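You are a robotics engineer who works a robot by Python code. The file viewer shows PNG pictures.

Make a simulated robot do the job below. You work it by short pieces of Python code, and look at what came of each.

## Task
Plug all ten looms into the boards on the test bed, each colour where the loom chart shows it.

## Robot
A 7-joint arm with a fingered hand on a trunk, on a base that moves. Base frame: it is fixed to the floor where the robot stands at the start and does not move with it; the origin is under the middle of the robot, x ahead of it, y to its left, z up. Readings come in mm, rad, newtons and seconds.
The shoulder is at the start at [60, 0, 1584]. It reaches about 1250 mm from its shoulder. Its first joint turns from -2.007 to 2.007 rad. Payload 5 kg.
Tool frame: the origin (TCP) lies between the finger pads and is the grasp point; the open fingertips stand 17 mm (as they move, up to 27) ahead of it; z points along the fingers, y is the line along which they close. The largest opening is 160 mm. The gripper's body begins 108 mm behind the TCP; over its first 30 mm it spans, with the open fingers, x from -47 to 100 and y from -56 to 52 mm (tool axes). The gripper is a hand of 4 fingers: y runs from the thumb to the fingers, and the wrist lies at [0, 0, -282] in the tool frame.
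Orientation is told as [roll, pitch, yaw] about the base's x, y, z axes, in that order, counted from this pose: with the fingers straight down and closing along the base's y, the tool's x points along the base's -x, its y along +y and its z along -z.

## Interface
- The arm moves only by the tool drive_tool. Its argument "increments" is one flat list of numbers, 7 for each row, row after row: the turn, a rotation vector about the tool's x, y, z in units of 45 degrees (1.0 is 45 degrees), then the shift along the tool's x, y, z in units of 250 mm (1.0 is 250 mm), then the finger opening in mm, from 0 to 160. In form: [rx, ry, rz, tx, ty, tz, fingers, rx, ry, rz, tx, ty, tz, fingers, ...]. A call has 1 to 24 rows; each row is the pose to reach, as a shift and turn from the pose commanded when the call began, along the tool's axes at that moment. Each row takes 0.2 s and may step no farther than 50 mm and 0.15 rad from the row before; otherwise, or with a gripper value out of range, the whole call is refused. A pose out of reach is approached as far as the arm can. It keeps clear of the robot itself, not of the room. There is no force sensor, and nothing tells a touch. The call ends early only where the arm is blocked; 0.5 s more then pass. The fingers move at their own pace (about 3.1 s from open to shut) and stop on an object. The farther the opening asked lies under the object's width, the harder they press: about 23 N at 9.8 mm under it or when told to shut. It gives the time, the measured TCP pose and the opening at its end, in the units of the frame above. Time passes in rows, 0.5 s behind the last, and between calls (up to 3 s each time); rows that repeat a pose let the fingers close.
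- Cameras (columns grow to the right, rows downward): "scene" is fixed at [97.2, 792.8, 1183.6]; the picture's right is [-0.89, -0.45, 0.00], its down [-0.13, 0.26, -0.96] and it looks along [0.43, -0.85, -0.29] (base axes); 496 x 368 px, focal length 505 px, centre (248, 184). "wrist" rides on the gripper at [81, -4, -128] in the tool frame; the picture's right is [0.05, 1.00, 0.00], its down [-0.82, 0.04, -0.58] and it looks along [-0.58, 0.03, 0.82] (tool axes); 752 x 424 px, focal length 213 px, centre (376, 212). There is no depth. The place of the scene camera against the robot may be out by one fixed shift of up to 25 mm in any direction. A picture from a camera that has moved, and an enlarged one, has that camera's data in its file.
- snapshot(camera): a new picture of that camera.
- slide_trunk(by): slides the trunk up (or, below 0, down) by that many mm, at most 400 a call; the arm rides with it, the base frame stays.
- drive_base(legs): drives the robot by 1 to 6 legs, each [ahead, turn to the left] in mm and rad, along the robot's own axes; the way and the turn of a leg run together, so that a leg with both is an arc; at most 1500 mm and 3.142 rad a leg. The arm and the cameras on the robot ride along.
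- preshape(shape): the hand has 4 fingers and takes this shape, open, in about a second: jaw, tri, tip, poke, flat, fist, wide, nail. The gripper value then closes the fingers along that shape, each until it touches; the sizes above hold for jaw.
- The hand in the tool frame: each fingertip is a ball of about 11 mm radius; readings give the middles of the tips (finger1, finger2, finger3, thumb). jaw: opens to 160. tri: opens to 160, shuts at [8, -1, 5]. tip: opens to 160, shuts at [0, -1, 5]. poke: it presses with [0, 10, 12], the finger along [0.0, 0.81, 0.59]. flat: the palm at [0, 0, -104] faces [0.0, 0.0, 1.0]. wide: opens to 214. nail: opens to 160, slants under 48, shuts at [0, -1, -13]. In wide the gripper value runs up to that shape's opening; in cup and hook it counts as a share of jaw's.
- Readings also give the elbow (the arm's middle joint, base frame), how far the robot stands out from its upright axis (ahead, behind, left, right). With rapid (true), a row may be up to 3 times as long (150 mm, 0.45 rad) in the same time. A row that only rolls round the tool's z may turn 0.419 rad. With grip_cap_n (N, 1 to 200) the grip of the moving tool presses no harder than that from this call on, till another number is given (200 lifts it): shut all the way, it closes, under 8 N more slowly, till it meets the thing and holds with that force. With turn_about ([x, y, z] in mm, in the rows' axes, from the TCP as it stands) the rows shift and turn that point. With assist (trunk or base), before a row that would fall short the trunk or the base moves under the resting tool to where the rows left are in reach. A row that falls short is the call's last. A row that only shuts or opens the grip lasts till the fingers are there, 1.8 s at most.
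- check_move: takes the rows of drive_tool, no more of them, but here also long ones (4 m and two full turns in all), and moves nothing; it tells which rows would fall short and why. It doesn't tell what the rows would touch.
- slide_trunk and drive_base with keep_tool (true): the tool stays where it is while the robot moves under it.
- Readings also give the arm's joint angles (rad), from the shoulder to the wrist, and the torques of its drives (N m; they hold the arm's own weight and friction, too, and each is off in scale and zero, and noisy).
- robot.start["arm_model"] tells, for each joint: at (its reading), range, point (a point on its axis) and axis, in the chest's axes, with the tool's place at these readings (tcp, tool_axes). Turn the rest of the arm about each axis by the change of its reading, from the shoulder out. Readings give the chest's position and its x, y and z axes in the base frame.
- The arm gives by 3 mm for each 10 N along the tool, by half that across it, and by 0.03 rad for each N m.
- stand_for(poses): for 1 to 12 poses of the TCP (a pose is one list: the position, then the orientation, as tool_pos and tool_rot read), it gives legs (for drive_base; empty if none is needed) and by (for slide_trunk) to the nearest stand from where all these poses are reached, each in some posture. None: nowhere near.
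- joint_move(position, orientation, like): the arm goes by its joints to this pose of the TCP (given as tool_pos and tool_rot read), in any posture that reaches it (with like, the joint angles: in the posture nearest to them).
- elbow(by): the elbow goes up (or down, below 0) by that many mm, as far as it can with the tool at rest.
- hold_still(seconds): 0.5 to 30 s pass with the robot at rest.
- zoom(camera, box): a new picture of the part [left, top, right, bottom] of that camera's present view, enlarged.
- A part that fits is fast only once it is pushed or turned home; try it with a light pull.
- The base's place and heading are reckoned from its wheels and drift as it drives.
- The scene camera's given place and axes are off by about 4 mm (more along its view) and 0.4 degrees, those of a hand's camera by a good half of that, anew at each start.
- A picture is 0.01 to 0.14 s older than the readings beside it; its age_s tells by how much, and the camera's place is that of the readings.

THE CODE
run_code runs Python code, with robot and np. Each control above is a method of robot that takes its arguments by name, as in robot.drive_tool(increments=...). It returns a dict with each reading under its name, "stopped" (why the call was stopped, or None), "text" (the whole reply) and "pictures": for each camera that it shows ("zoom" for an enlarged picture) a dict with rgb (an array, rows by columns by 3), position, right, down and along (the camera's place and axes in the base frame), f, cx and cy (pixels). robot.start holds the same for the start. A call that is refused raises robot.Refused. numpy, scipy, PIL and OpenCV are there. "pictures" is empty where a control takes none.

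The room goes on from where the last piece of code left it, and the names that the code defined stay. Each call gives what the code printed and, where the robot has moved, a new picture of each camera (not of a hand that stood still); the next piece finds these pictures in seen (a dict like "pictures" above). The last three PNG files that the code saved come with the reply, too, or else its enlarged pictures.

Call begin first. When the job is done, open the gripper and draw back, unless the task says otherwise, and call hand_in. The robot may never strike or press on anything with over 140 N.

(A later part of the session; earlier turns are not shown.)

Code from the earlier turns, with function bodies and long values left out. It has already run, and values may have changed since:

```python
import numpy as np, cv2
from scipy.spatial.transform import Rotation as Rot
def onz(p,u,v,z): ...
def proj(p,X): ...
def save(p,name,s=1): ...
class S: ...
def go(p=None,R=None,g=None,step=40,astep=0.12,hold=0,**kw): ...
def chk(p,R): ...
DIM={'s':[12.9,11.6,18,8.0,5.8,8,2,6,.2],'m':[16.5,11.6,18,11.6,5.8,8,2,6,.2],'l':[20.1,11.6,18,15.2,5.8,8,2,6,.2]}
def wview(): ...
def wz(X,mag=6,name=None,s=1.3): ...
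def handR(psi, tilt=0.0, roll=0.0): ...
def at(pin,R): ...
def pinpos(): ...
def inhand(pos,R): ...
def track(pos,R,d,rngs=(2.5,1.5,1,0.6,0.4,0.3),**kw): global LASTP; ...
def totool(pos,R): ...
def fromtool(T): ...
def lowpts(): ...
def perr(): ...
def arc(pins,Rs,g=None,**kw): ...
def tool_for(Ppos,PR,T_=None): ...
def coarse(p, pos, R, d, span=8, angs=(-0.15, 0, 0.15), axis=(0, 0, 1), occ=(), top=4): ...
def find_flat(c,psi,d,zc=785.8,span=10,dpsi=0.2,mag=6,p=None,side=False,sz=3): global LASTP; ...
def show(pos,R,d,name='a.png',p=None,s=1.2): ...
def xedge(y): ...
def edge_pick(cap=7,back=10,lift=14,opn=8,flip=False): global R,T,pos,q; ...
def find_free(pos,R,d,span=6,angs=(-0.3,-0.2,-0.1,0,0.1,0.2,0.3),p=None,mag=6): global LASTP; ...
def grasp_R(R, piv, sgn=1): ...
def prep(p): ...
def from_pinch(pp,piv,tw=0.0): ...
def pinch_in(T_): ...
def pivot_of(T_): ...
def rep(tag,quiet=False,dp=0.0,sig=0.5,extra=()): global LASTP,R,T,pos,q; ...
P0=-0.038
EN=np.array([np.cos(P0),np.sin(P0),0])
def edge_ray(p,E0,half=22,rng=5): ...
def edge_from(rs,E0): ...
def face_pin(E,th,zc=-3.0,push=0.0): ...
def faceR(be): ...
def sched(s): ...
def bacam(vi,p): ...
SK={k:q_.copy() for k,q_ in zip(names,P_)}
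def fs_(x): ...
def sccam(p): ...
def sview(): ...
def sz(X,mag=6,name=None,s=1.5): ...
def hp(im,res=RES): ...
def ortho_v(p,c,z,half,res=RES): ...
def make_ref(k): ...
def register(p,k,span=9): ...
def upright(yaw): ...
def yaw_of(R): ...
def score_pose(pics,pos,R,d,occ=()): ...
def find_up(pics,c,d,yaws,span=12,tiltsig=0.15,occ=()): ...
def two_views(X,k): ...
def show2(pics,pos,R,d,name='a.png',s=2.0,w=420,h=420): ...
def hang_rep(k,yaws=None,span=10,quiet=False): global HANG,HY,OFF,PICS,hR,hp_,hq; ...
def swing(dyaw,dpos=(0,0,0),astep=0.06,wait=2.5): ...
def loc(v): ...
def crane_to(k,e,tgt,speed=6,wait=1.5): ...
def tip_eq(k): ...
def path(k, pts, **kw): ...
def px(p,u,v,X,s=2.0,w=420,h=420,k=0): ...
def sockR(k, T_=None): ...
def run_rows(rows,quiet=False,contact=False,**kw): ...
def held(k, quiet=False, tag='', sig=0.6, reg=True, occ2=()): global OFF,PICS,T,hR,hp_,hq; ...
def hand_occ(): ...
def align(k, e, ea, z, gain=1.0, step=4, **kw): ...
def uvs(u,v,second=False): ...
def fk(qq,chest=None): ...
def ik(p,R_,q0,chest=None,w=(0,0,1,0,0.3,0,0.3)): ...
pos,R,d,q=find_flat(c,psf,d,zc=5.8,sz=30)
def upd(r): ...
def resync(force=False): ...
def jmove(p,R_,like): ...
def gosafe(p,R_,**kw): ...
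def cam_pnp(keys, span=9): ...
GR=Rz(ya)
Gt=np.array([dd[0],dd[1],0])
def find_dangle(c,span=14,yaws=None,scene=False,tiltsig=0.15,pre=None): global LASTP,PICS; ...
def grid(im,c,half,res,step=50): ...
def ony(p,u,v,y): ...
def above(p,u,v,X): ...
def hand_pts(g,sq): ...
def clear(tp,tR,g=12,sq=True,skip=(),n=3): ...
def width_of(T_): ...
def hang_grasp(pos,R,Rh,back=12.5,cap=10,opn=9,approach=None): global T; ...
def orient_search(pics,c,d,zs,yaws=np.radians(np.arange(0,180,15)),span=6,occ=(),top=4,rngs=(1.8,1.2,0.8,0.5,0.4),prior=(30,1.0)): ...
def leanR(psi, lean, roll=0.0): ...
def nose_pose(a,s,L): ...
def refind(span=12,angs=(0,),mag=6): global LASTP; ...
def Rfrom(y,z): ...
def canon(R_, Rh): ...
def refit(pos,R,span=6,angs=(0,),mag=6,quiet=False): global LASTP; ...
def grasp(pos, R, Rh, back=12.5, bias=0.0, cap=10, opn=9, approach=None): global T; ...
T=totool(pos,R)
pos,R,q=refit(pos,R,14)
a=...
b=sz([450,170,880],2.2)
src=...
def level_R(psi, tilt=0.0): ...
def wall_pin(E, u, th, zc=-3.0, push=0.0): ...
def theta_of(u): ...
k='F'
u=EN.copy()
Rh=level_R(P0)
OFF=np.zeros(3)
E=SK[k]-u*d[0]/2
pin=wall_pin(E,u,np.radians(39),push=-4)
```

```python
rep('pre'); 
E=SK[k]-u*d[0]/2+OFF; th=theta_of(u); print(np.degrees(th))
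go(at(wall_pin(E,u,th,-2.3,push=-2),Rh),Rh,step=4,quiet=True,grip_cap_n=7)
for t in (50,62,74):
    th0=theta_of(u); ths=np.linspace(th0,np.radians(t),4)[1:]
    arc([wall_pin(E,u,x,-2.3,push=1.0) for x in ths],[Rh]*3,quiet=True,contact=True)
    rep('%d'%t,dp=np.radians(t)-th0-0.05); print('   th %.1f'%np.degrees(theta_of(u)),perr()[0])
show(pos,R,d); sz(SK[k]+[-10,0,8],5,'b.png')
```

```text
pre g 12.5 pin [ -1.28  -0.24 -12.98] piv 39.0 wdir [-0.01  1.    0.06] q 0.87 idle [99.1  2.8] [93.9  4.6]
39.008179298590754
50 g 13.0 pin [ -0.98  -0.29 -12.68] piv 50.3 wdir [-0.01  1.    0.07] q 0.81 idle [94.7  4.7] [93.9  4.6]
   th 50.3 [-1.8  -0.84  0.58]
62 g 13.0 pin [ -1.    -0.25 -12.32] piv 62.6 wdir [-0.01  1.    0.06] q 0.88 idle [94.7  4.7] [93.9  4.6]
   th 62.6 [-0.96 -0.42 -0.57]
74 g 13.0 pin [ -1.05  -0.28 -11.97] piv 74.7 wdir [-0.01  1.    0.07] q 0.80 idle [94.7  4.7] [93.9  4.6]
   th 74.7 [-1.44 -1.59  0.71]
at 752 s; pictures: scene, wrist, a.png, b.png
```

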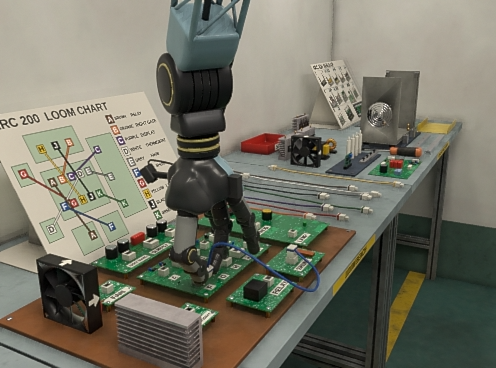

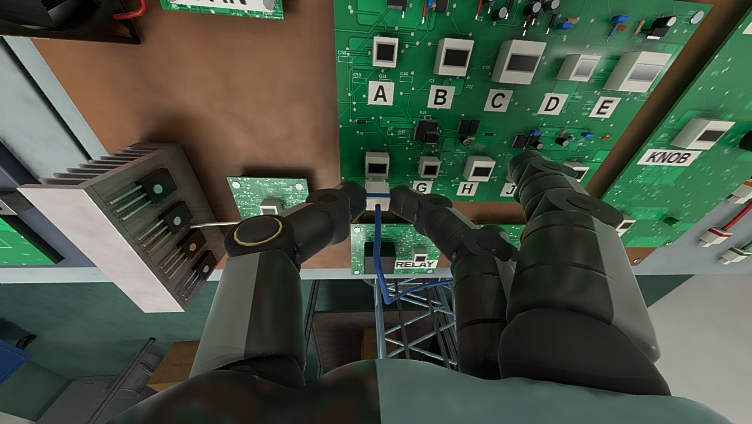

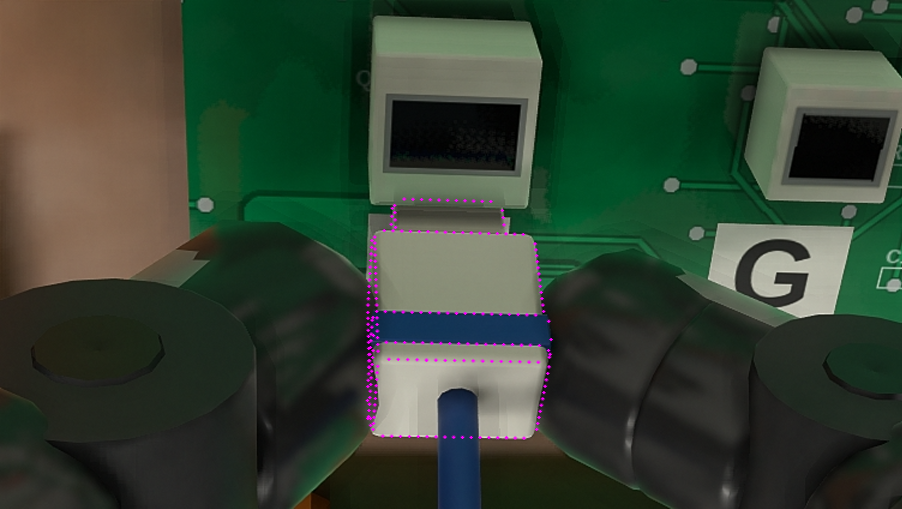

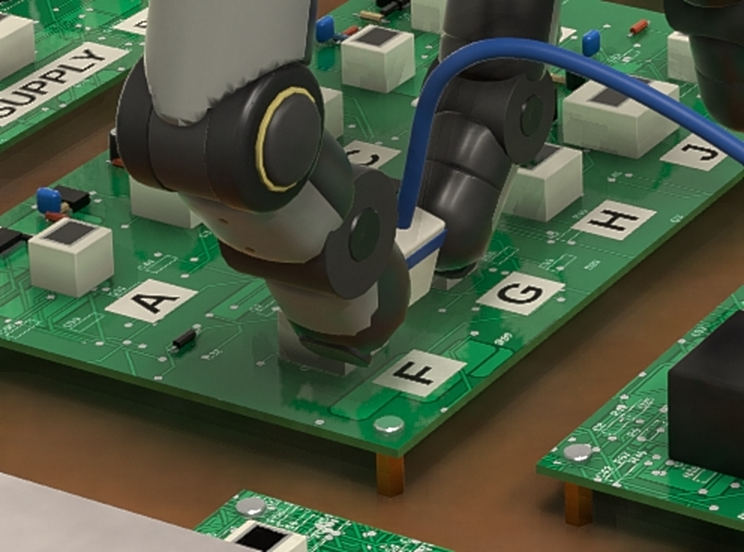

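```python
for t in (85,95):
    th0=theta_of(u); ths=np.linspace(th0,np.radians(t),4)[1:]
    arc([wall_pin(E,u,x,-2.3,push=1.0) for x in ths],[Rh]*3,quiet=True,contact=True)
    rep('%d'%t,dp=np.radians(t)-th0); print('   th %.1f'%np.degrees(theta_of(u)),perr()[0])
go(S.cp-u*4+[0,0,1],step=2,quiet=True); go(S.cp+[0,0,8],step=4,quiet=True,grip_cap_n=20,hold=3); rep('free',dp=-0.08)
e,ea=held(k); align(k,e,ea,5); e,ea=held(k); show2(PICS,hp_,hR,d); print(clear(S.cp-OFF-[0,0,13],S.cR,13,True,skip=(k,)))
```

```text
85 g 13.0 pin [ -0.96  -0.27 -11.66] piv 84.6 wdir [-0.01  1.    0.06] q 0.93 idle [94.7  4.7] [93.9  4.6]
   th 84.6 [-2.51 -0.96 -1.48]
95 g 12.9 pin [ -0.97  -0.39 -11.7 ] piv 88.4 wdir [-0.05  0.99  0.11] q 0.53 idle [94.7  4.7] [93.9  4.6]
   th 88.4 [-0.85  0.26  0.04]
free g 10.4 pin [ -0.1   -3.99 -11.2 ] piv 91.7 wdir [-0.05  0.99  0.15] q 0.44 idle [94.5  3.4] [95.1  4.7]
 tip [-13.88  -2.55   6.47] ang [3.2 3.3 0.3] q 0.49 pin [  0.54  -3.94 -11.3 ] piv 93 OFF [-3.29  0.36  2.23] g 10.4
weak registration 0.14
 tip [-1.64  0.31  5.07] ang [-0.9 -0.3 -1.1] q 0.62 pin [  2.01  -3.31 -10.88] piv 93 OFF [-3.09  0.41  2.62] g 9.7
[(5.8, 'thnail', 'main'), (13.0, 'f2', 'G'), (13.6, 'idle+30', 'parts1')]
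at 766 s; pictures: scene, wrist, a.png
```

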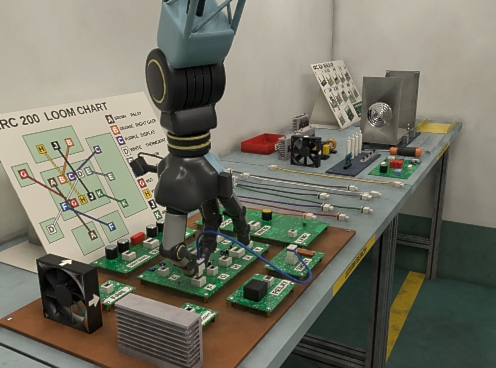

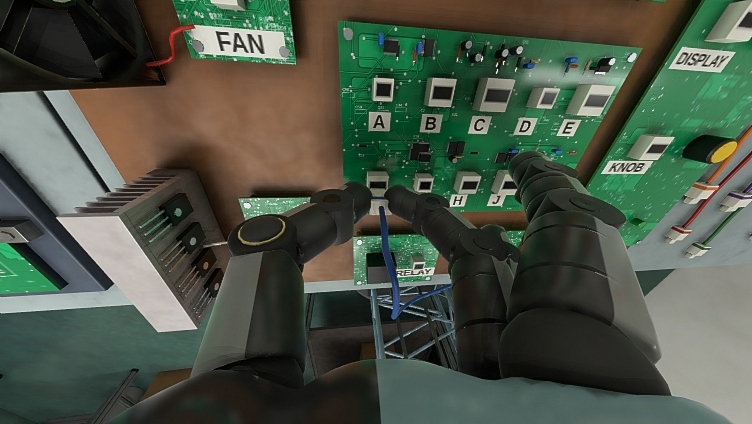

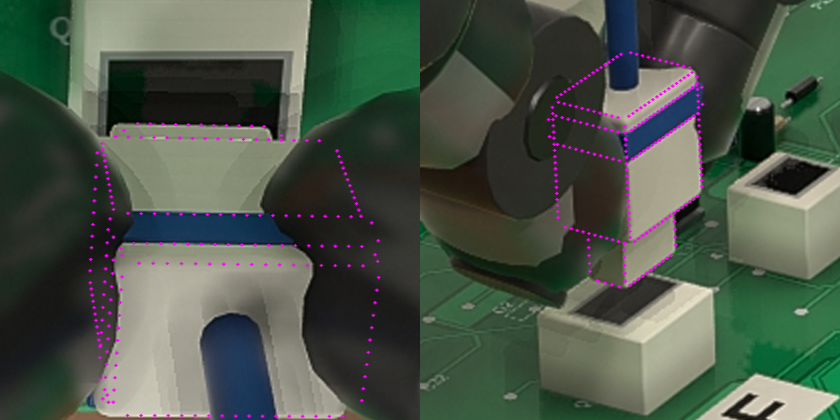

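```python
go(hold=1,grip_cap_n=9,quiet=True); print(S.g,S.r['fingertips'])
e,ea=held(k,reg=False); align(k,e,ea,1.5); e,ea=held(k,reg=False); show2(PICS,hp_,hR,d)
```

```text
4.6 [[30.0, 112.4, -4.7], [-0.2, 8.5, 4.8], [-30.0, 110.5, -3.7], [0.0, -14.1, 3.7]]
 tip [-2.51 -0.1   1.32] ang [ 0.  -2.2  2.7] q 0.24 pin [  2.01  -3.31 -10.88] piv 93 OFF [-3.09  0.41  2.62] g 4.6
 tip [2.63 0.42 6.62] ang [-3.6  0.9  2.1] q 0.26 pin [  2.01  -3.31 -10.88] piv 93 OFF [-3.09  0.41  2.62] g 0.0
at 772 s; pictures: scene, wrist, a.png
```

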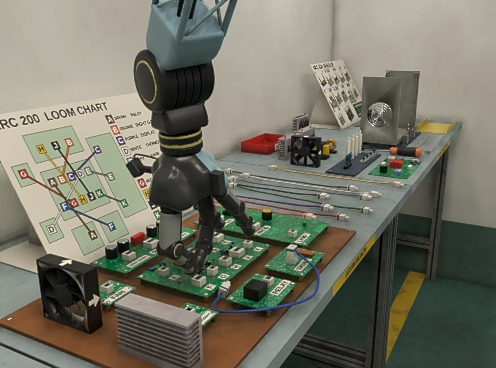

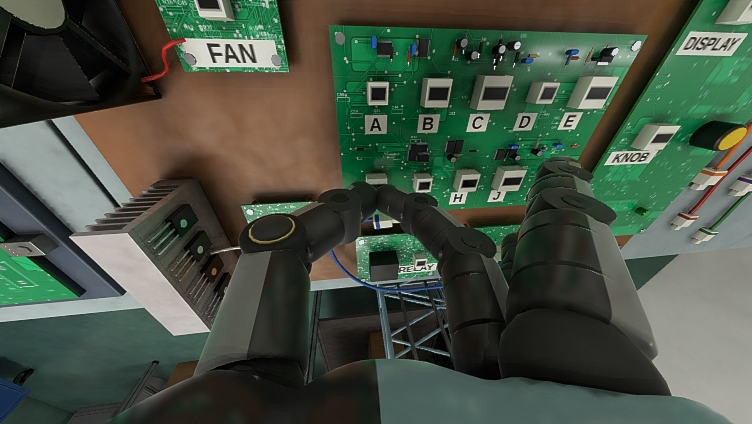

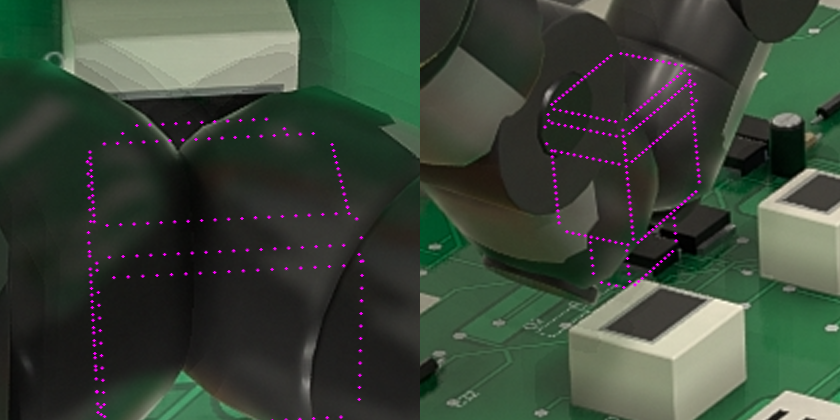

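```python
MISHAPS=['blue stiff end squeezed out of the pinch over F, fell ~3 cm onto the bed']
Rh=handR(P0); go(at([430,225,900],Rh),Rh,g=30,step=15,quiet=True)
a=sz([420,200,800],3.2,'a.png',2); b=wz([430,215,795],3.5,'b.png')
```

```text
at 773 s; pictures: scene, wrist, a.png, b.png
```

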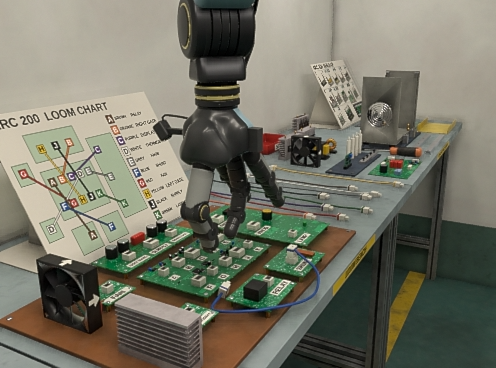

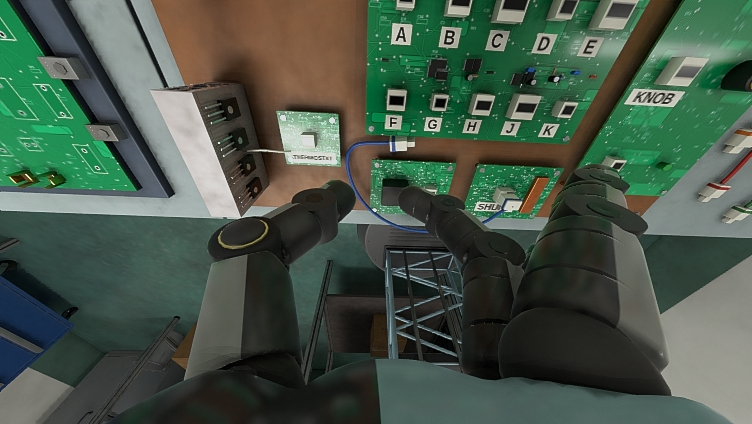

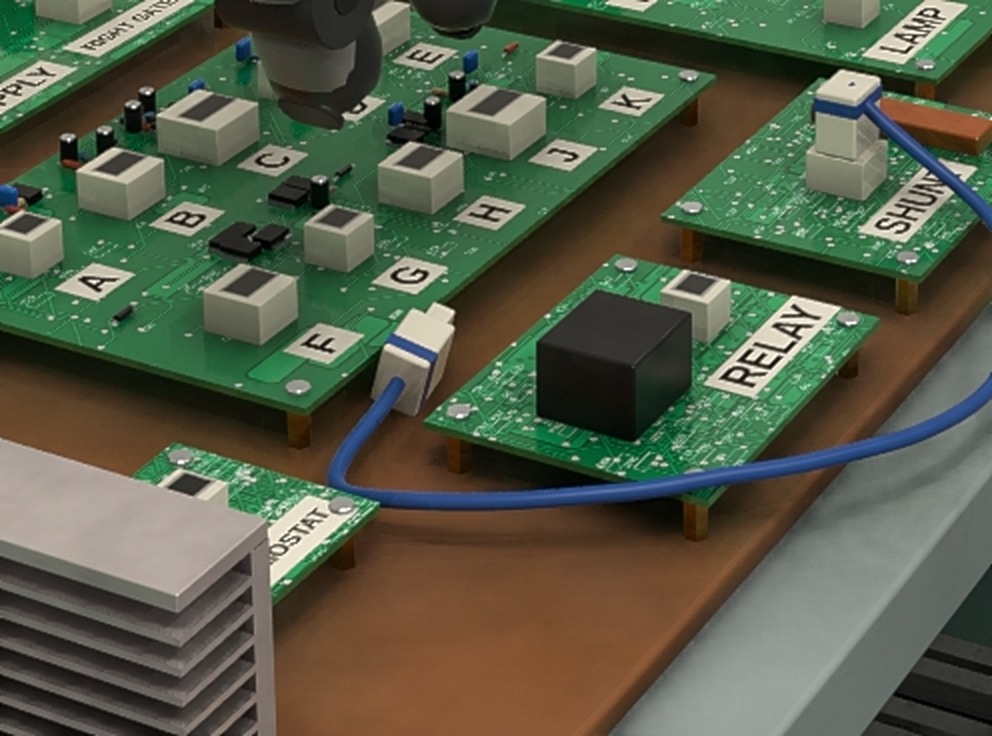

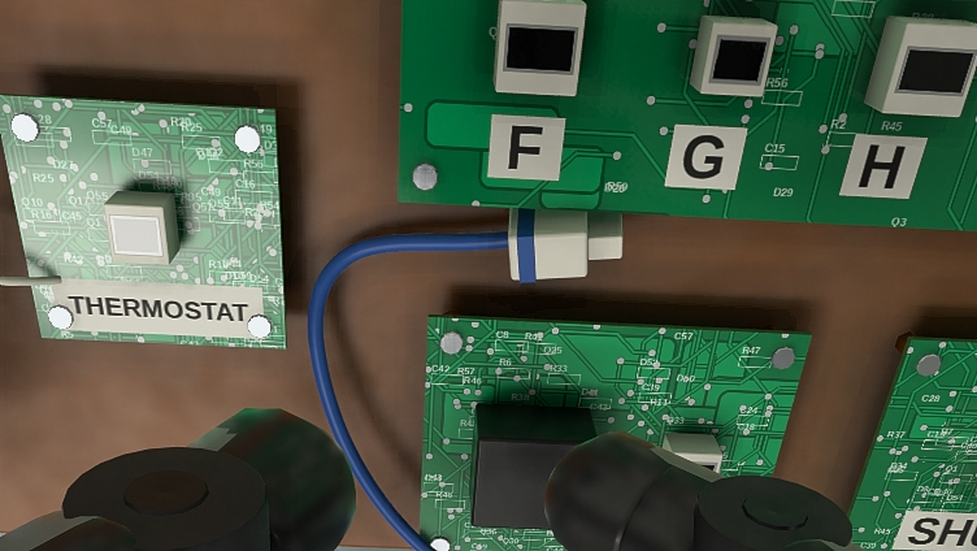

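```python
src='''
from scipy.ndimage import map_coordinates
COL=dict(blue=(35,65,140))
def cmask(p,col):
    im=cv2.GaussianBlur(p['rgb'].astype(np.float32),(0,0),1.0); c=np.array(col,float)
    n=(im+4)/(im+4).sum(-1,keepdims=True); m=np.linalg.norm(n-(c+4)/(c+4).sum(),axis=-1)<0.12
    return cv2.distanceTransform(m.astype(np.uint8),cv2.DIST_L2,3)
def cable_pt(pw,ps,uv,col,zr=(785,900)):
    dw=cmask(pw,col); ds=cmask(ps,col); u0,v0=int(uv[0]),int(uv[1]); w=dw[v0-8:v0+9,u0-8:u0+9]
    yy,xx=np.mgrid[-8:9,-8:9]; i,j=np.unravel_index((w-0.15*np.hypot(xx,yy)).argmax(),w.shape); u0+=j-8+.5; v0+=i-8+.5
    zs=np.arange(zr[0],zr[1],0.25); X=np.array([onz(pw,u0,v0,z) for z in zs]); q=proj(ps,X)
    s=map_coordinates(ds,[q[:,1]-.5,q[:,0]-.5],order=1); return X[s.argmax()],s.max()
'''
open('/workdir/runs/start0/h20.py','w').write(src); exec(src)
b2=dict(b); b2['position']=b['position']-np.array([-2.5,0.5,1.5])
for uv in [(490,240),(420,241),(360,252),(325,285),(316,330),(326,400),(350,470),(395,520)]:
    print(uv,cable_pt(b2,a,np.array(uv)/1.3,COL['blue'],(786,840)))
```

```text
(490, 240) (array([441.63, 214.73, 793.75]), np.float32(2.7227046))
(420, 241) (array([440.59, 231.33, 792.25]), np.float32(2.772816))
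(360, 252) (array([436.26, 248.87, 791.5 ]), np.float32(1.1575414))
(325, 285) (array([431.58, 254.46, 798.75]), np.float32(2.3213239))
(316, 330) (array([424.66, 255.53, 810.25]), np.float32(2.7180357))
(326, 400) (array([401.19, 254.45, 798.75]), np.float32(2.7518537))
(350, 470) (array([382.54, 247.49, 801.25]), np.float32(4.1592093))
(395, 520) (array([366.81, 239.02, 800.5 ]), np.float32(2.0700216))
at 773 s; pictures: none, as the robot has not moved
```

```python
Rh=handR(P0); go(at([300,230,900],Rh),Rh,g=30,step=15,quiet=True)
a=sz([350,190,800],3.2,'a.png',2); b=wz([350,200,800],2.5,'b.png'); print(S.r['joint angles'])
```

```text
[-0.995, 1.236, -0.475, 2.086, 1.852, 0.466, 0.527]
at 776 s; pictures: scene, wrist, a.png, b.png
```

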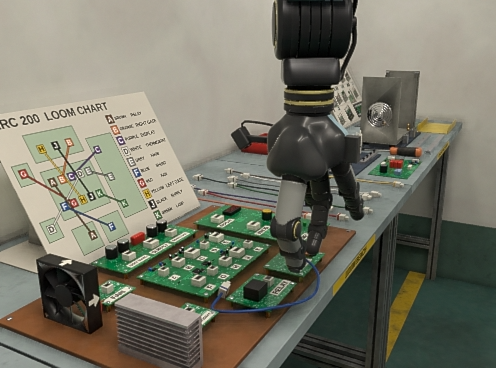

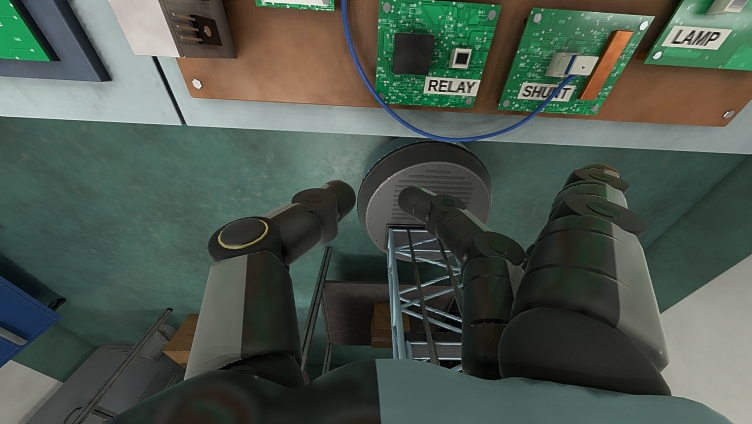

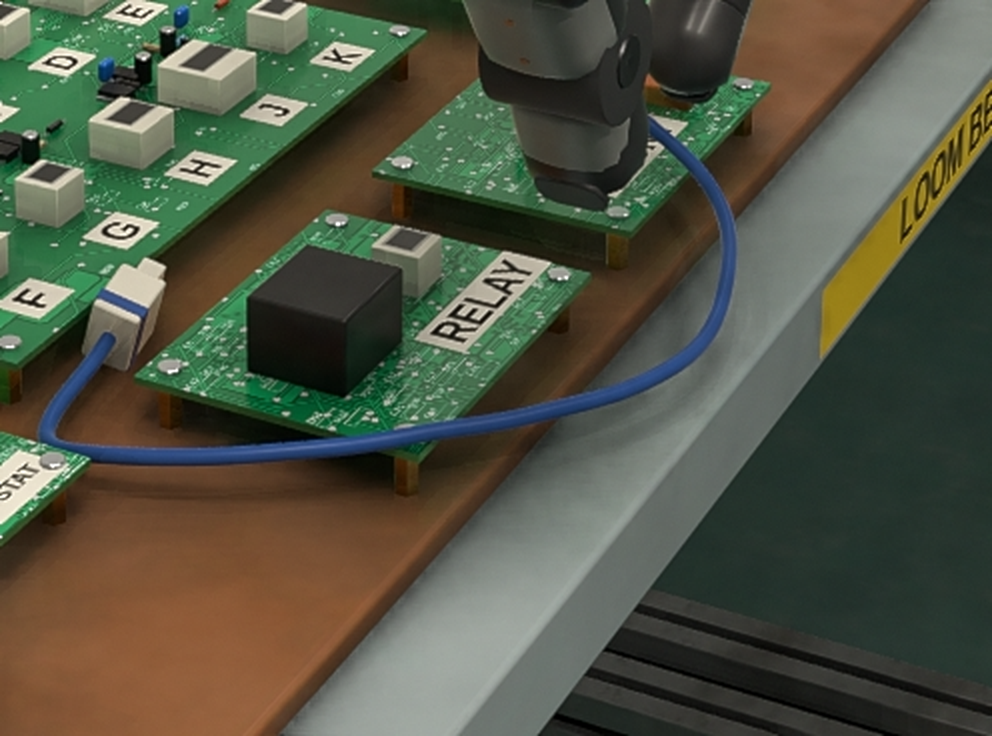

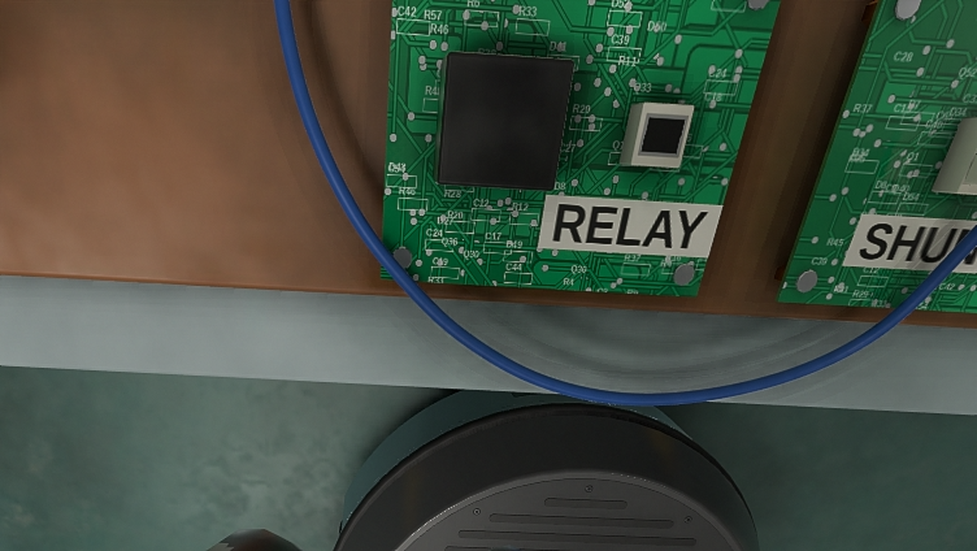

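```python
b2=dict(b); b2['position']=b['position']-np.array([-2.5,0.5,1.5]); C=[]
for uv in [(284,20),(292,60),(306,110),(328,165),(360,225),(410,290),(480,348),(560,387),(660,400),(780,378),(880,330)]:
    X,s=cable_pt(b2,a,np.array(uv)/1.3,COL['blue'],(790,825)); C.append(X); print(uv,X,round(s,1))
C=np.array(C); res=[]
for x in (385,392,399,406):
  for dy in (3,6):
    for ps in (-0.2,0,0.2,np.pi-0.2,np.pi,np.pi+0.2):
      for ro in (-0.1,0,0.1,0.2):
        Rh=handR(ps,0,ro); y=np.interp(x,C[:5,0][::-1],C[:5,1][::-1])+dy
        c=clear(at([x,y,802.5],Rh),Rh,14,False,skip=('bed',),n=1)+clear(at([x,y,802.5],Rh),Rh,2,True,skip=('bed',),n=1); res.append((min(c),x,round(y),round(ps,2),ro))
res.sort(key=lambda t:-t[0][0]); print(*res[:12],sep='\n')
```

```text
(284, 20) [408.72 256.7  797.75] 2.7
(292, 60) [401.14 255.09 798.75] 2.7
(306, 110) [391.11 251.83 799.75] 2.9
(328, 165) [379.11 246.19 802.75] 2.4
(360, 225) [365.24 237.5  801.25] 3.8
(410, 290) [349.2  222.5  801.25] 2.6
(480, 348) [332.21 200.48 798.75] 2.8
(560, 387) [319.67 172.22 795.  ] 2.7
(660, 400) [315.56 137.55 793.5 ] 2.1
(780, 378) [331.4  116.39 824.75] 1.4
(880, 330) [341.02  81.3  806.  ] 2.3
((-1.3, 'idle-30', 'RELAY'), 399, 260, 0.2, 0.2)
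((-1.8, 'f2', 'cube'), 399, 260, -0.2, 0.2)
((-2.0, 'th', 'thermob'), 406, 262, 0.2, 0.2)
((-2.1, 'f2', 'cube'), 399, 260, 0, 0.2)
((-2.1, 'th', 'thermob'), 406, 259, 0.2, 0.2)
((-3.8, 'f2', 'cube'), 392, 258, 0.2, 0.2)
((-4.1, 'f2', 'cube'), 399, 257, 0.2, 0.2)
((-4.2, 'f2', 'cube'), 392, 258, -0.2, 0.2)
((-4.5, 'th', 'thermob'), 406, 262, 0, 0.2)
((-4.6, 'f2', 'cube'), 392, 258, 0, 0.2)
((-4.6, 'f2', 'cube'), 399, 260, -0.2, 0.1)
((-4.6, 'th', 'thermob'), 406, 259, 0, 0.2)
at 776 s; pictures: none, as the robot has not moved
```

```python
res=[]
for x in (378,385,392,399):
  for dy in (3,6):
    for ps in (0.2,0.35,0.5,np.pi+0.3,np.pi+0.45,np.pi+0.6):
      for ro in (-0.1,0,0.1,0.2,0.3,0.4):
       for ti in (-0.3,0,0.3):
        Rh=handR(ps,ti,ro); y=np.interp(x,C[:5,0][::-1],C[:5,1][::-1])+dy; z=np.interp(x,C[:5,0][::-1],C[:5,2][::-1])+2.5
        c=clear(at([x,y,z],Rh),Rh,14,False,n=1)+clear(at([x,y,z],Rh),Rh,2,True,n=1)
        c2=clear(at([x,y,z],Rh),Rh,14,False,skip=('bed',),n=1)+clear(at([x,y,z],Rh),Rh,2,True,skip=('bed',),n=1); res.append((min(c2),min(c),x,round(y),round(z),round(ps,2),ro,ti))
res.sort(key=lambda t:-min(t[0][0],t[1][0]+2)); print(*res[:12],sep='\n')
```

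```text
((0.1, 'idle-30', 'sink'), (-0.2, 'f2nail', 'bed'), 399, 257, 801, 3.74, 0, 0)
((-0.7, 'th', 'cube'), (-0.7, 'th', 'cube'), 392, 258, 802, 3.74, 0, 0)
((-0.9, 'th', 'relayb'), (-2.3, 'thnail', 'bed'), 399, 257, 801, 3.74, 0.1, 0)
((-1.1, 'idle+30', 'main'), (-2.3, 'thnail', 'bed'), 399, 260, 801, 0.35, 0.1, 0)
((-1.3, 'f2', 'cube'), (-3.1, 'thnail', 'bed'), 385, 255, 804, 0.5, 0.2, -0.3)
((-1.3, 'idle+30', 'F'), (-2.3, 'thnail', 'bed'), 399, 257, 801, 0.5, 0.1, 0)
((-1.5, 'idle-30', 'sink'), (-2.3, 'thnail', 'bed'), 399, 260, 801, 3.74, 0.1, 0)
((-1.6, 'idle-30', 'sink'), (-1.6, 'idle-30', 'sink'), 399, 260, 801, 3.74, 0, 0)
((-0.8, 'f2', 'cube'), (-3.8, 'thnail', 'bed'), 378, 251, 805, 0.5, 0.3, -0.3)
((-0.0, 'f2', 'cube'), (-3.8, 'thnail', 'bed'), 392, 258, 802, 0.5, 0.2, 0)
((-1.9, 'th', 'relayb'), (-1.9, 'th', 'relayb'), 385, 255, 804, 3.74, 0.1, 0.3)
((-1.9, 'f2', 'cube'), (-1.9, 'f2', 'cube'), 392, 258, 802, 0.5, 0.1, 0)
at 776 s; pictures: none, as the robot has not moved
```

```python
for ps in (1.3,2.6,3.8):
    Rh=handR(ps); gosafe(at([390,255,925],Rh),Rh,g=16,step=20,astep=0.14,quiet=True); print(S.r['joint angles'])
for ps,x,y in ((3.74,399,257),(3.8,399,257),(3.85,399,257),(3.8,402,257.5),(3.85,402,257)):
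    Rh=handR(ps); print(ps,x,clear(at([x,y,801.5],Rh),Rh,13,False,n=4),clear(at([x,y,801.5],Rh),Rh,2,True,n=2))
Rh=handR(3.8); go(at([395,256,870],Rh),Rh,step=15,quiet=True)
for kk in ('F','G','RELAY','THERMO'):
    p=wz(SK[kk],4.5); q_,off,cc=register(p,kk); print(kk,off,cc)
b=wz([400,255,800],3,'b.png')
```

```text
[-1.028, 1.267, -0.628, 1.904, 1.522, 0.599, -0.452]
[-1.002, 1.248, -0.595, 1.904, 1.489, 0.564, -1.74]
[-0.941, 1.213, -0.522, 1.902, 1.421, 0.489, -2.915]
3.74 399 [(-0.2, 'f2nail', 'bed'), (0.2, 'idle-30', 'sink'), (0.4, 'th', 'relayb'), (2.7, 'th', 'cube')] [(-0.2, 'f2nail', 'bed'), (0.2, 'idle-30', 'sink')]
3.8 399 [(-0.2, 'f2nail', 'bed'), (1.1, 'th', 'relayb'), (4.5, 'th', 'cube'), (5.8, 'idle-30', 'sink')] [(-0.2, 'f2nail', 'bed'), (5.0, 'th', 'relayb')]
3.85 399 [(-0.2, 'f2nail', 'bed'), (1.7, 'th', 'relayb'), (6.0, 'th', 'cube'), (7.6, 'th', 'thermob')] [(-0.2, 'f2nail', 'bed'), (4.5, 'th', 'thermob')]
3.8 402 [(-0.2, 'f2nail', 'bed'), (1.7, 'th', 'relayb'), (3.1, 'idle-30', 'sink'), (7.1, 'th', 'cube')] [(-0.2, 'f2nail', 'bed'), (3.1, 'idle-30', 'sink')]
3.85 402 [(-0.2, 'f2nail', 'bed'), (1.8, 'th', 'relayb'), (7.4, 'th', 'thermob'), (7.8, 'f2nail', 'bench')] [(-0.2, 'f2nail', 'bed'), (3.6, 'th', 'thermob')]
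F [-1.99 -0.49  0.  ] 0.6161993741989136
G [-1.93 -0.76  0.  ] 0.6594429612159729
RELAY [-2.75 -1.27  0.  ] 0.7315710186958313
THERMO [-2.64  0.93  0.  ] 0.6014249324798584
at 784 s; pictures: scene, wrist, b.png
```

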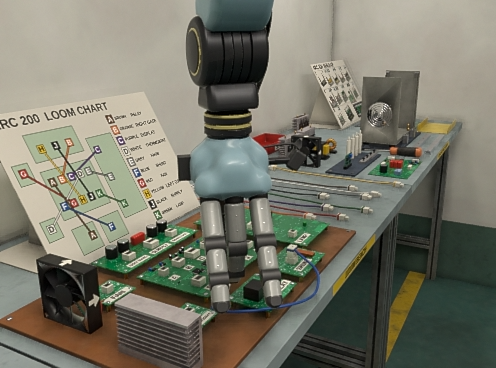

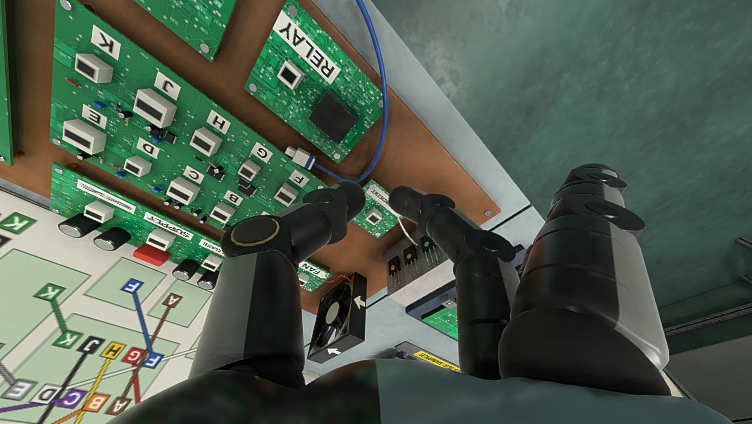

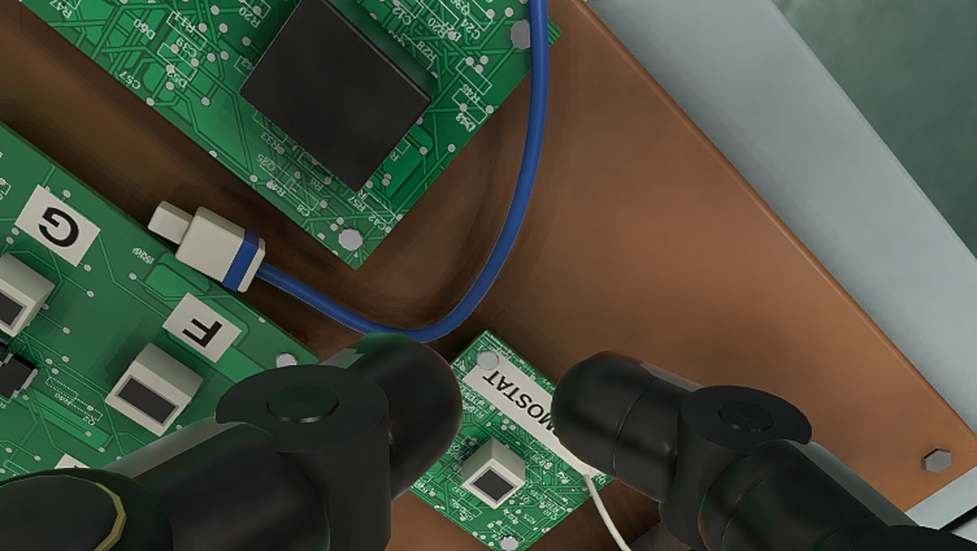

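```python
src='''
def fixframe(keys,span=9):
    global GR,Gt
    Q,t,s=cam_pnp(keys,span); dp=Q@S.cp+t-S.cp; print('frame fix',dp,s.x[3:]*1000,'res %.2f'%np.abs(s.fun[:-6]).max())
    GR=Q@GR; Gt=Q@Gt+t; S.cp=Q@S.cp+t; S.cR=Q@S.cR; upd(S.r)
'''
open('/workdir/runs/start0/h20.py','a').write(src); exec(src)
fixframe(('F','K','RELAY','THERMO','C'))
b=wz([400,255,800],3); a=sz([400,230,800],3.2)
for uv in [(500,255),(515,215),(528,170)]: print(cable_pt(b,a,np.array(uv)/1.3,COL['blue'],(792,810)),onz(b,uv[0]/1.3,uv[1]/1.3,799))
Rh=handR(3.82); go(at([399.5,257,822],Rh),Rh,g=13,step=10,quiet=True,hold=1)
wz([400,255,800],4,'b.png'); sz([400,250,805],5,'a.png')
```

```text
F [-1.99 -0.49] 0.62
   K [-1.71 -1.5 ] 0.71
   RELAY [-2.75 -1.27] 0.73
   THERMO [-2.64  0.93] 0.6
   C [-1.45 -0.66] 0.73
frame fix [ 3.69  1.08 -2.7 ] [-4.58 -2.73 -5.09] res 1.46
(array([394.56, 253.1 , 799.5 ]), np.float32(2.865)) [394.43 253.89 799.  ]
(array([384.67, 249.09, 800.75]), np.float32(3.7080636)) [384.52 250.1  799.  ]
(array([374.49, 243.7 , 802.  ]), np.float32(4.560114)) [374.62 245.4  799.  ]
at 786 s; pictures: scene, wrist, b.png, a.png
```

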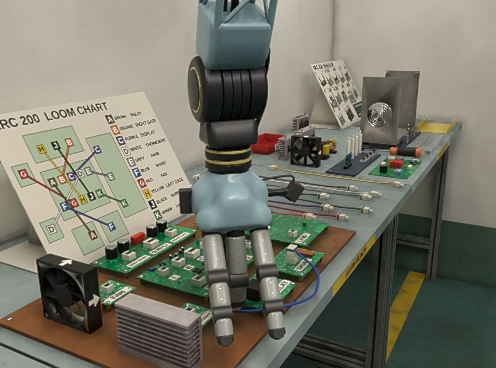

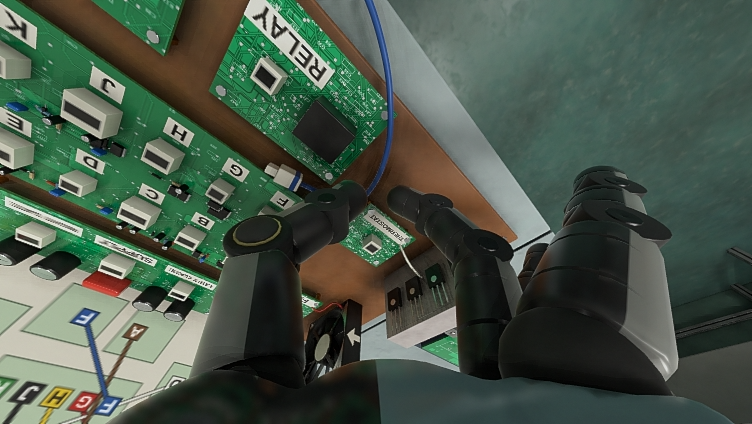

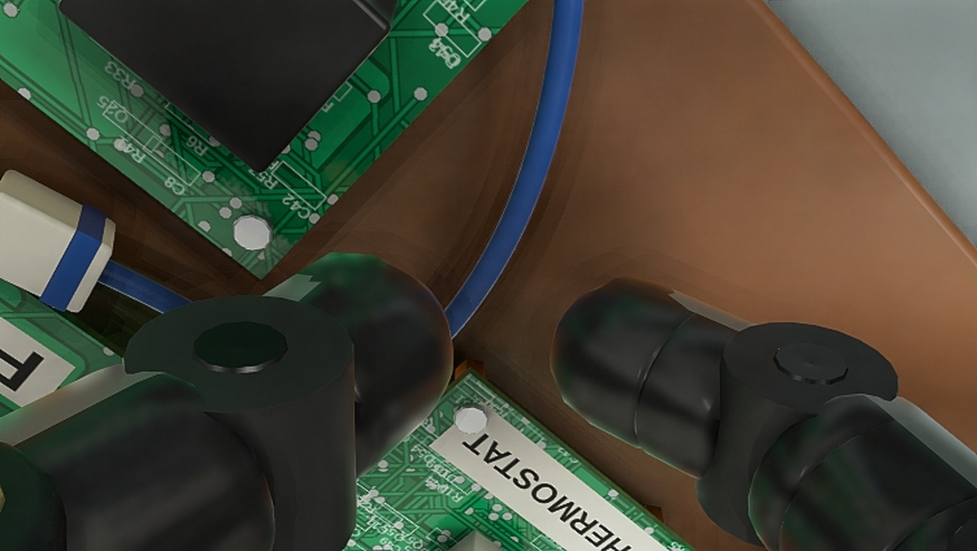

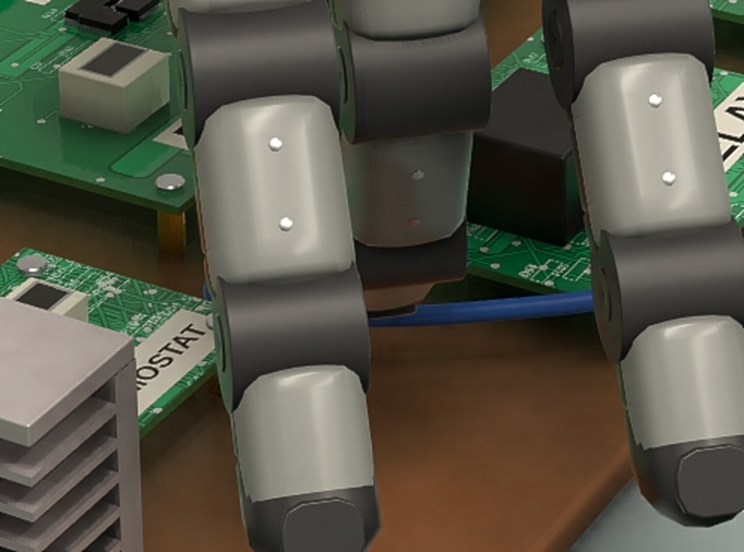

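```python
go(at([399,256.5,801.3],Rh),Rh,step=4,quiet=True,contact=True); print(perr())
go(g=0,hold=4,grip_cap_n=5,quiet=True,contact=True); print(S.g,perr())
b1=wz(pinpos(),4)
go(S.cp+[-2,3,20],step=5,quiet=True); print(S.g)
b2=wz(pinpos(),4); save(np.vstack([b1['rgb'],b2['rgb']]),'a.png')
```

```text
(array([-0.59, -0.47,  0.31]), array([-0.  ,  0.01, -0.  ]))
0.3 (array([-0.6 , -0.87,  0.01]), array([-0.,  0., -0.]))
0.3
at 791 s; pictures: scene, wrist, a.png
```

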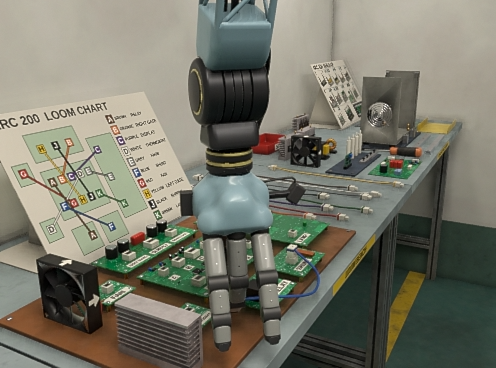

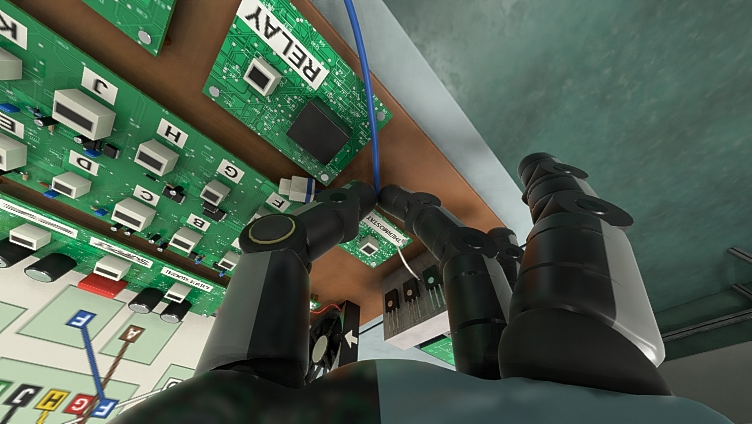

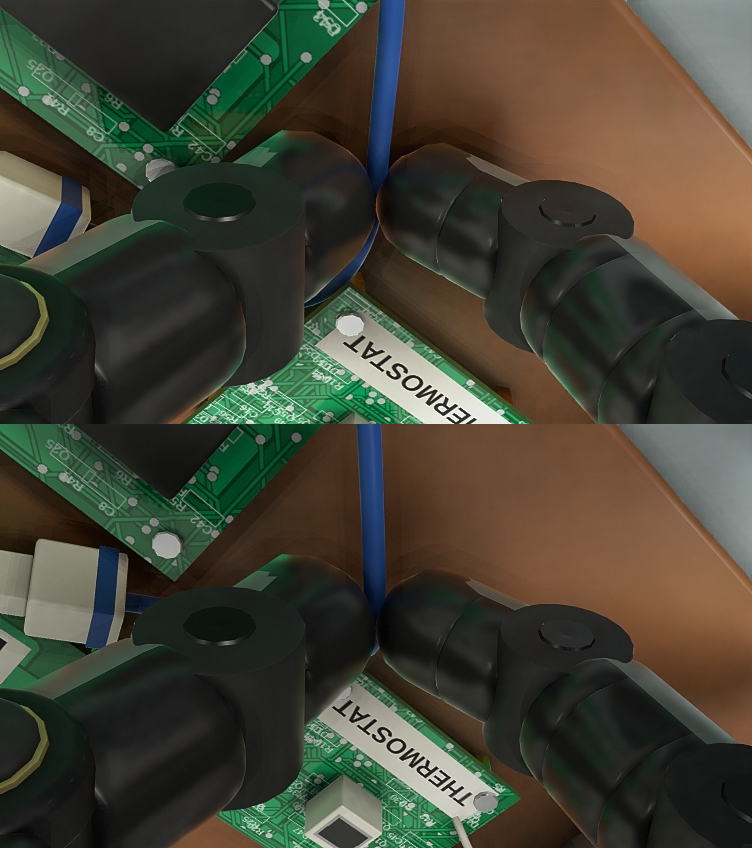

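```python
go(S.cp+[-5,5,60],step=10,quiet=True)
for ps in (4.6,4.3,4.1,3.82):
    Rh=handR(ps); t=chk(at([235,250,870],Rh),Rh); print(ps,t[:120])
    if t.startswith('every'): break
gosafe(at([235,250,870],Rh),Rh,step=12,astep=0.06); print(S.r['joint angles'],S.g)
sz([310,180,830],2,'a.png',2)
```

```text
4.6 every row is in reach
fingertips at the last pose, as now bent (base frame): [[126.0, 232.0, 877.0], [219.0, 252.0, 870.
t 795.7 pos [233.66 250.38 875.78] err [-1.34  0.38  0.78] g 0.3
[-0.52, 1.196, 0.119, 2.154, 0.456, -0.23, -2.936] 0.3
at 796 s; pictures: scene, wrist, a.png
```

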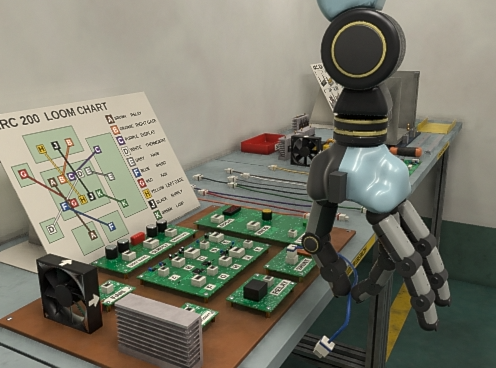

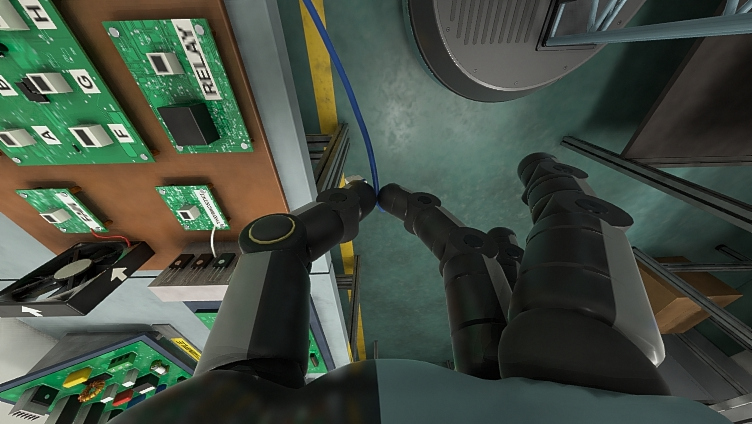

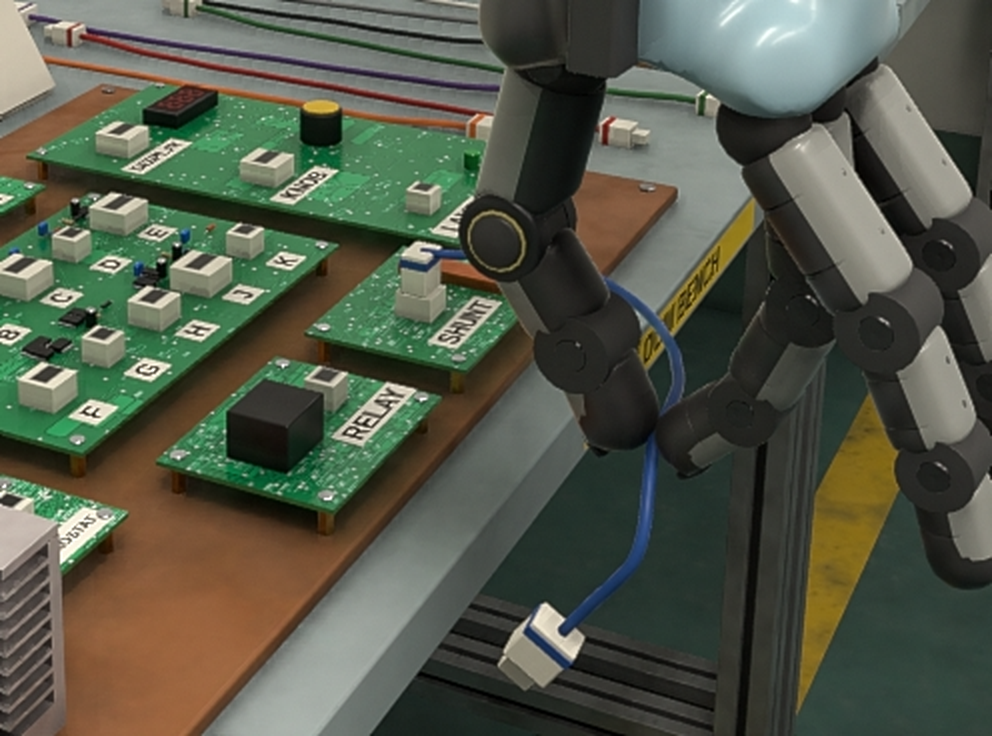

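```python
Rh=handR(4.4); gosafe(at([215,190,790],Rh),Rh,step=12,astep=0.06,quiet=True)
for z in (720,740,760):
    t=chk(at([212,170,z],Rh),Rh); print(z,t[:100],clear(at([212,170,z],Rh),Rh,20,False,n=1))
    if t.startswith('every'): go(at([212,170,z],Rh),Rh,step=10,quiet=True); break
go(g=40,hold=3,quiet=True); upd(robot.hold_still(seconds=1.0))
Rh=handR(np.pi); gosafe(at([190,100,800],Rh),Rh,step=20,quiet=True); upd(robot.hold_still(seconds=1.5)); print(S.r['joint angles'])
pa=wz([285,90,570],3,'a.png')
```

```text
720 every row is in reach
fingertips at the last pose, as now bent (base frame): [[101.0, 173.0, 726.0], [(26.7, 'th', 'bench')]
[0.042, 1.454, 0.283, 2.229, 0.51, -0.593, -2.04]
at 809 s; pictures: scene, wrist, a.png
```

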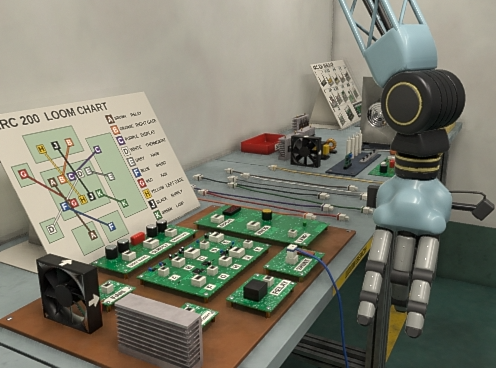

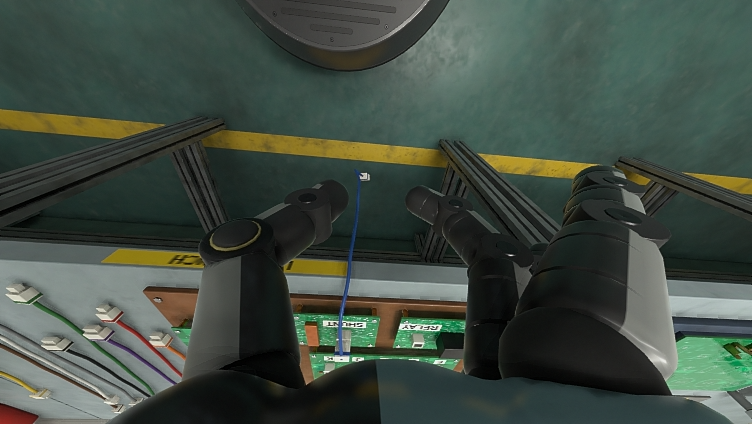

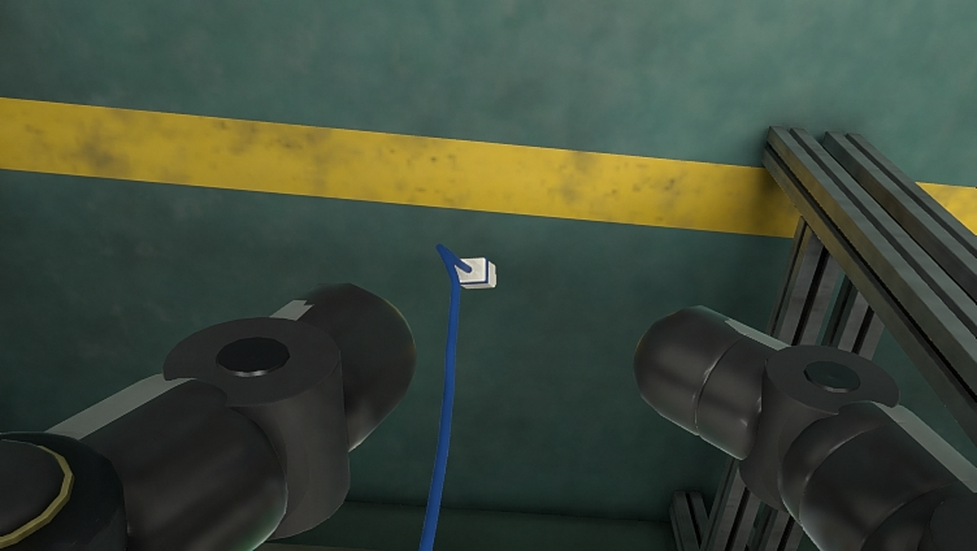

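```python
pa=wz(onz(wview(),365,176,545),6)
r=upd(robot.slide_trunk(by=-230)); resync(True); print(r['chest position'])
Rh=leanR(np.pi+P0,0.6); gosafe(at([245,75,570],Rh),Rh,g=26,step=15); print(S.r['joint angles'],S.r['elbow'])
pb=wz([300,80,545],4); save(np.vstack([pa['rgb'],pb['rgb']]),'a.png')
```

```text
resync [   0.67   -0.63 -231.24] [-0.58  1.27 -2.73]
[-179.5, 0.6, 1244.1]
t 814.2 pos [242.76  74.82 574.61] err [ 0.58 -0.29  0.48] g 27.0
[0.11, 1.677, 0.258, 2.281, 0.136, -1.412, -1.836] [369.5, -58.4, 1145.9]
at 814 s; pictures: scene, wrist, a.png
```

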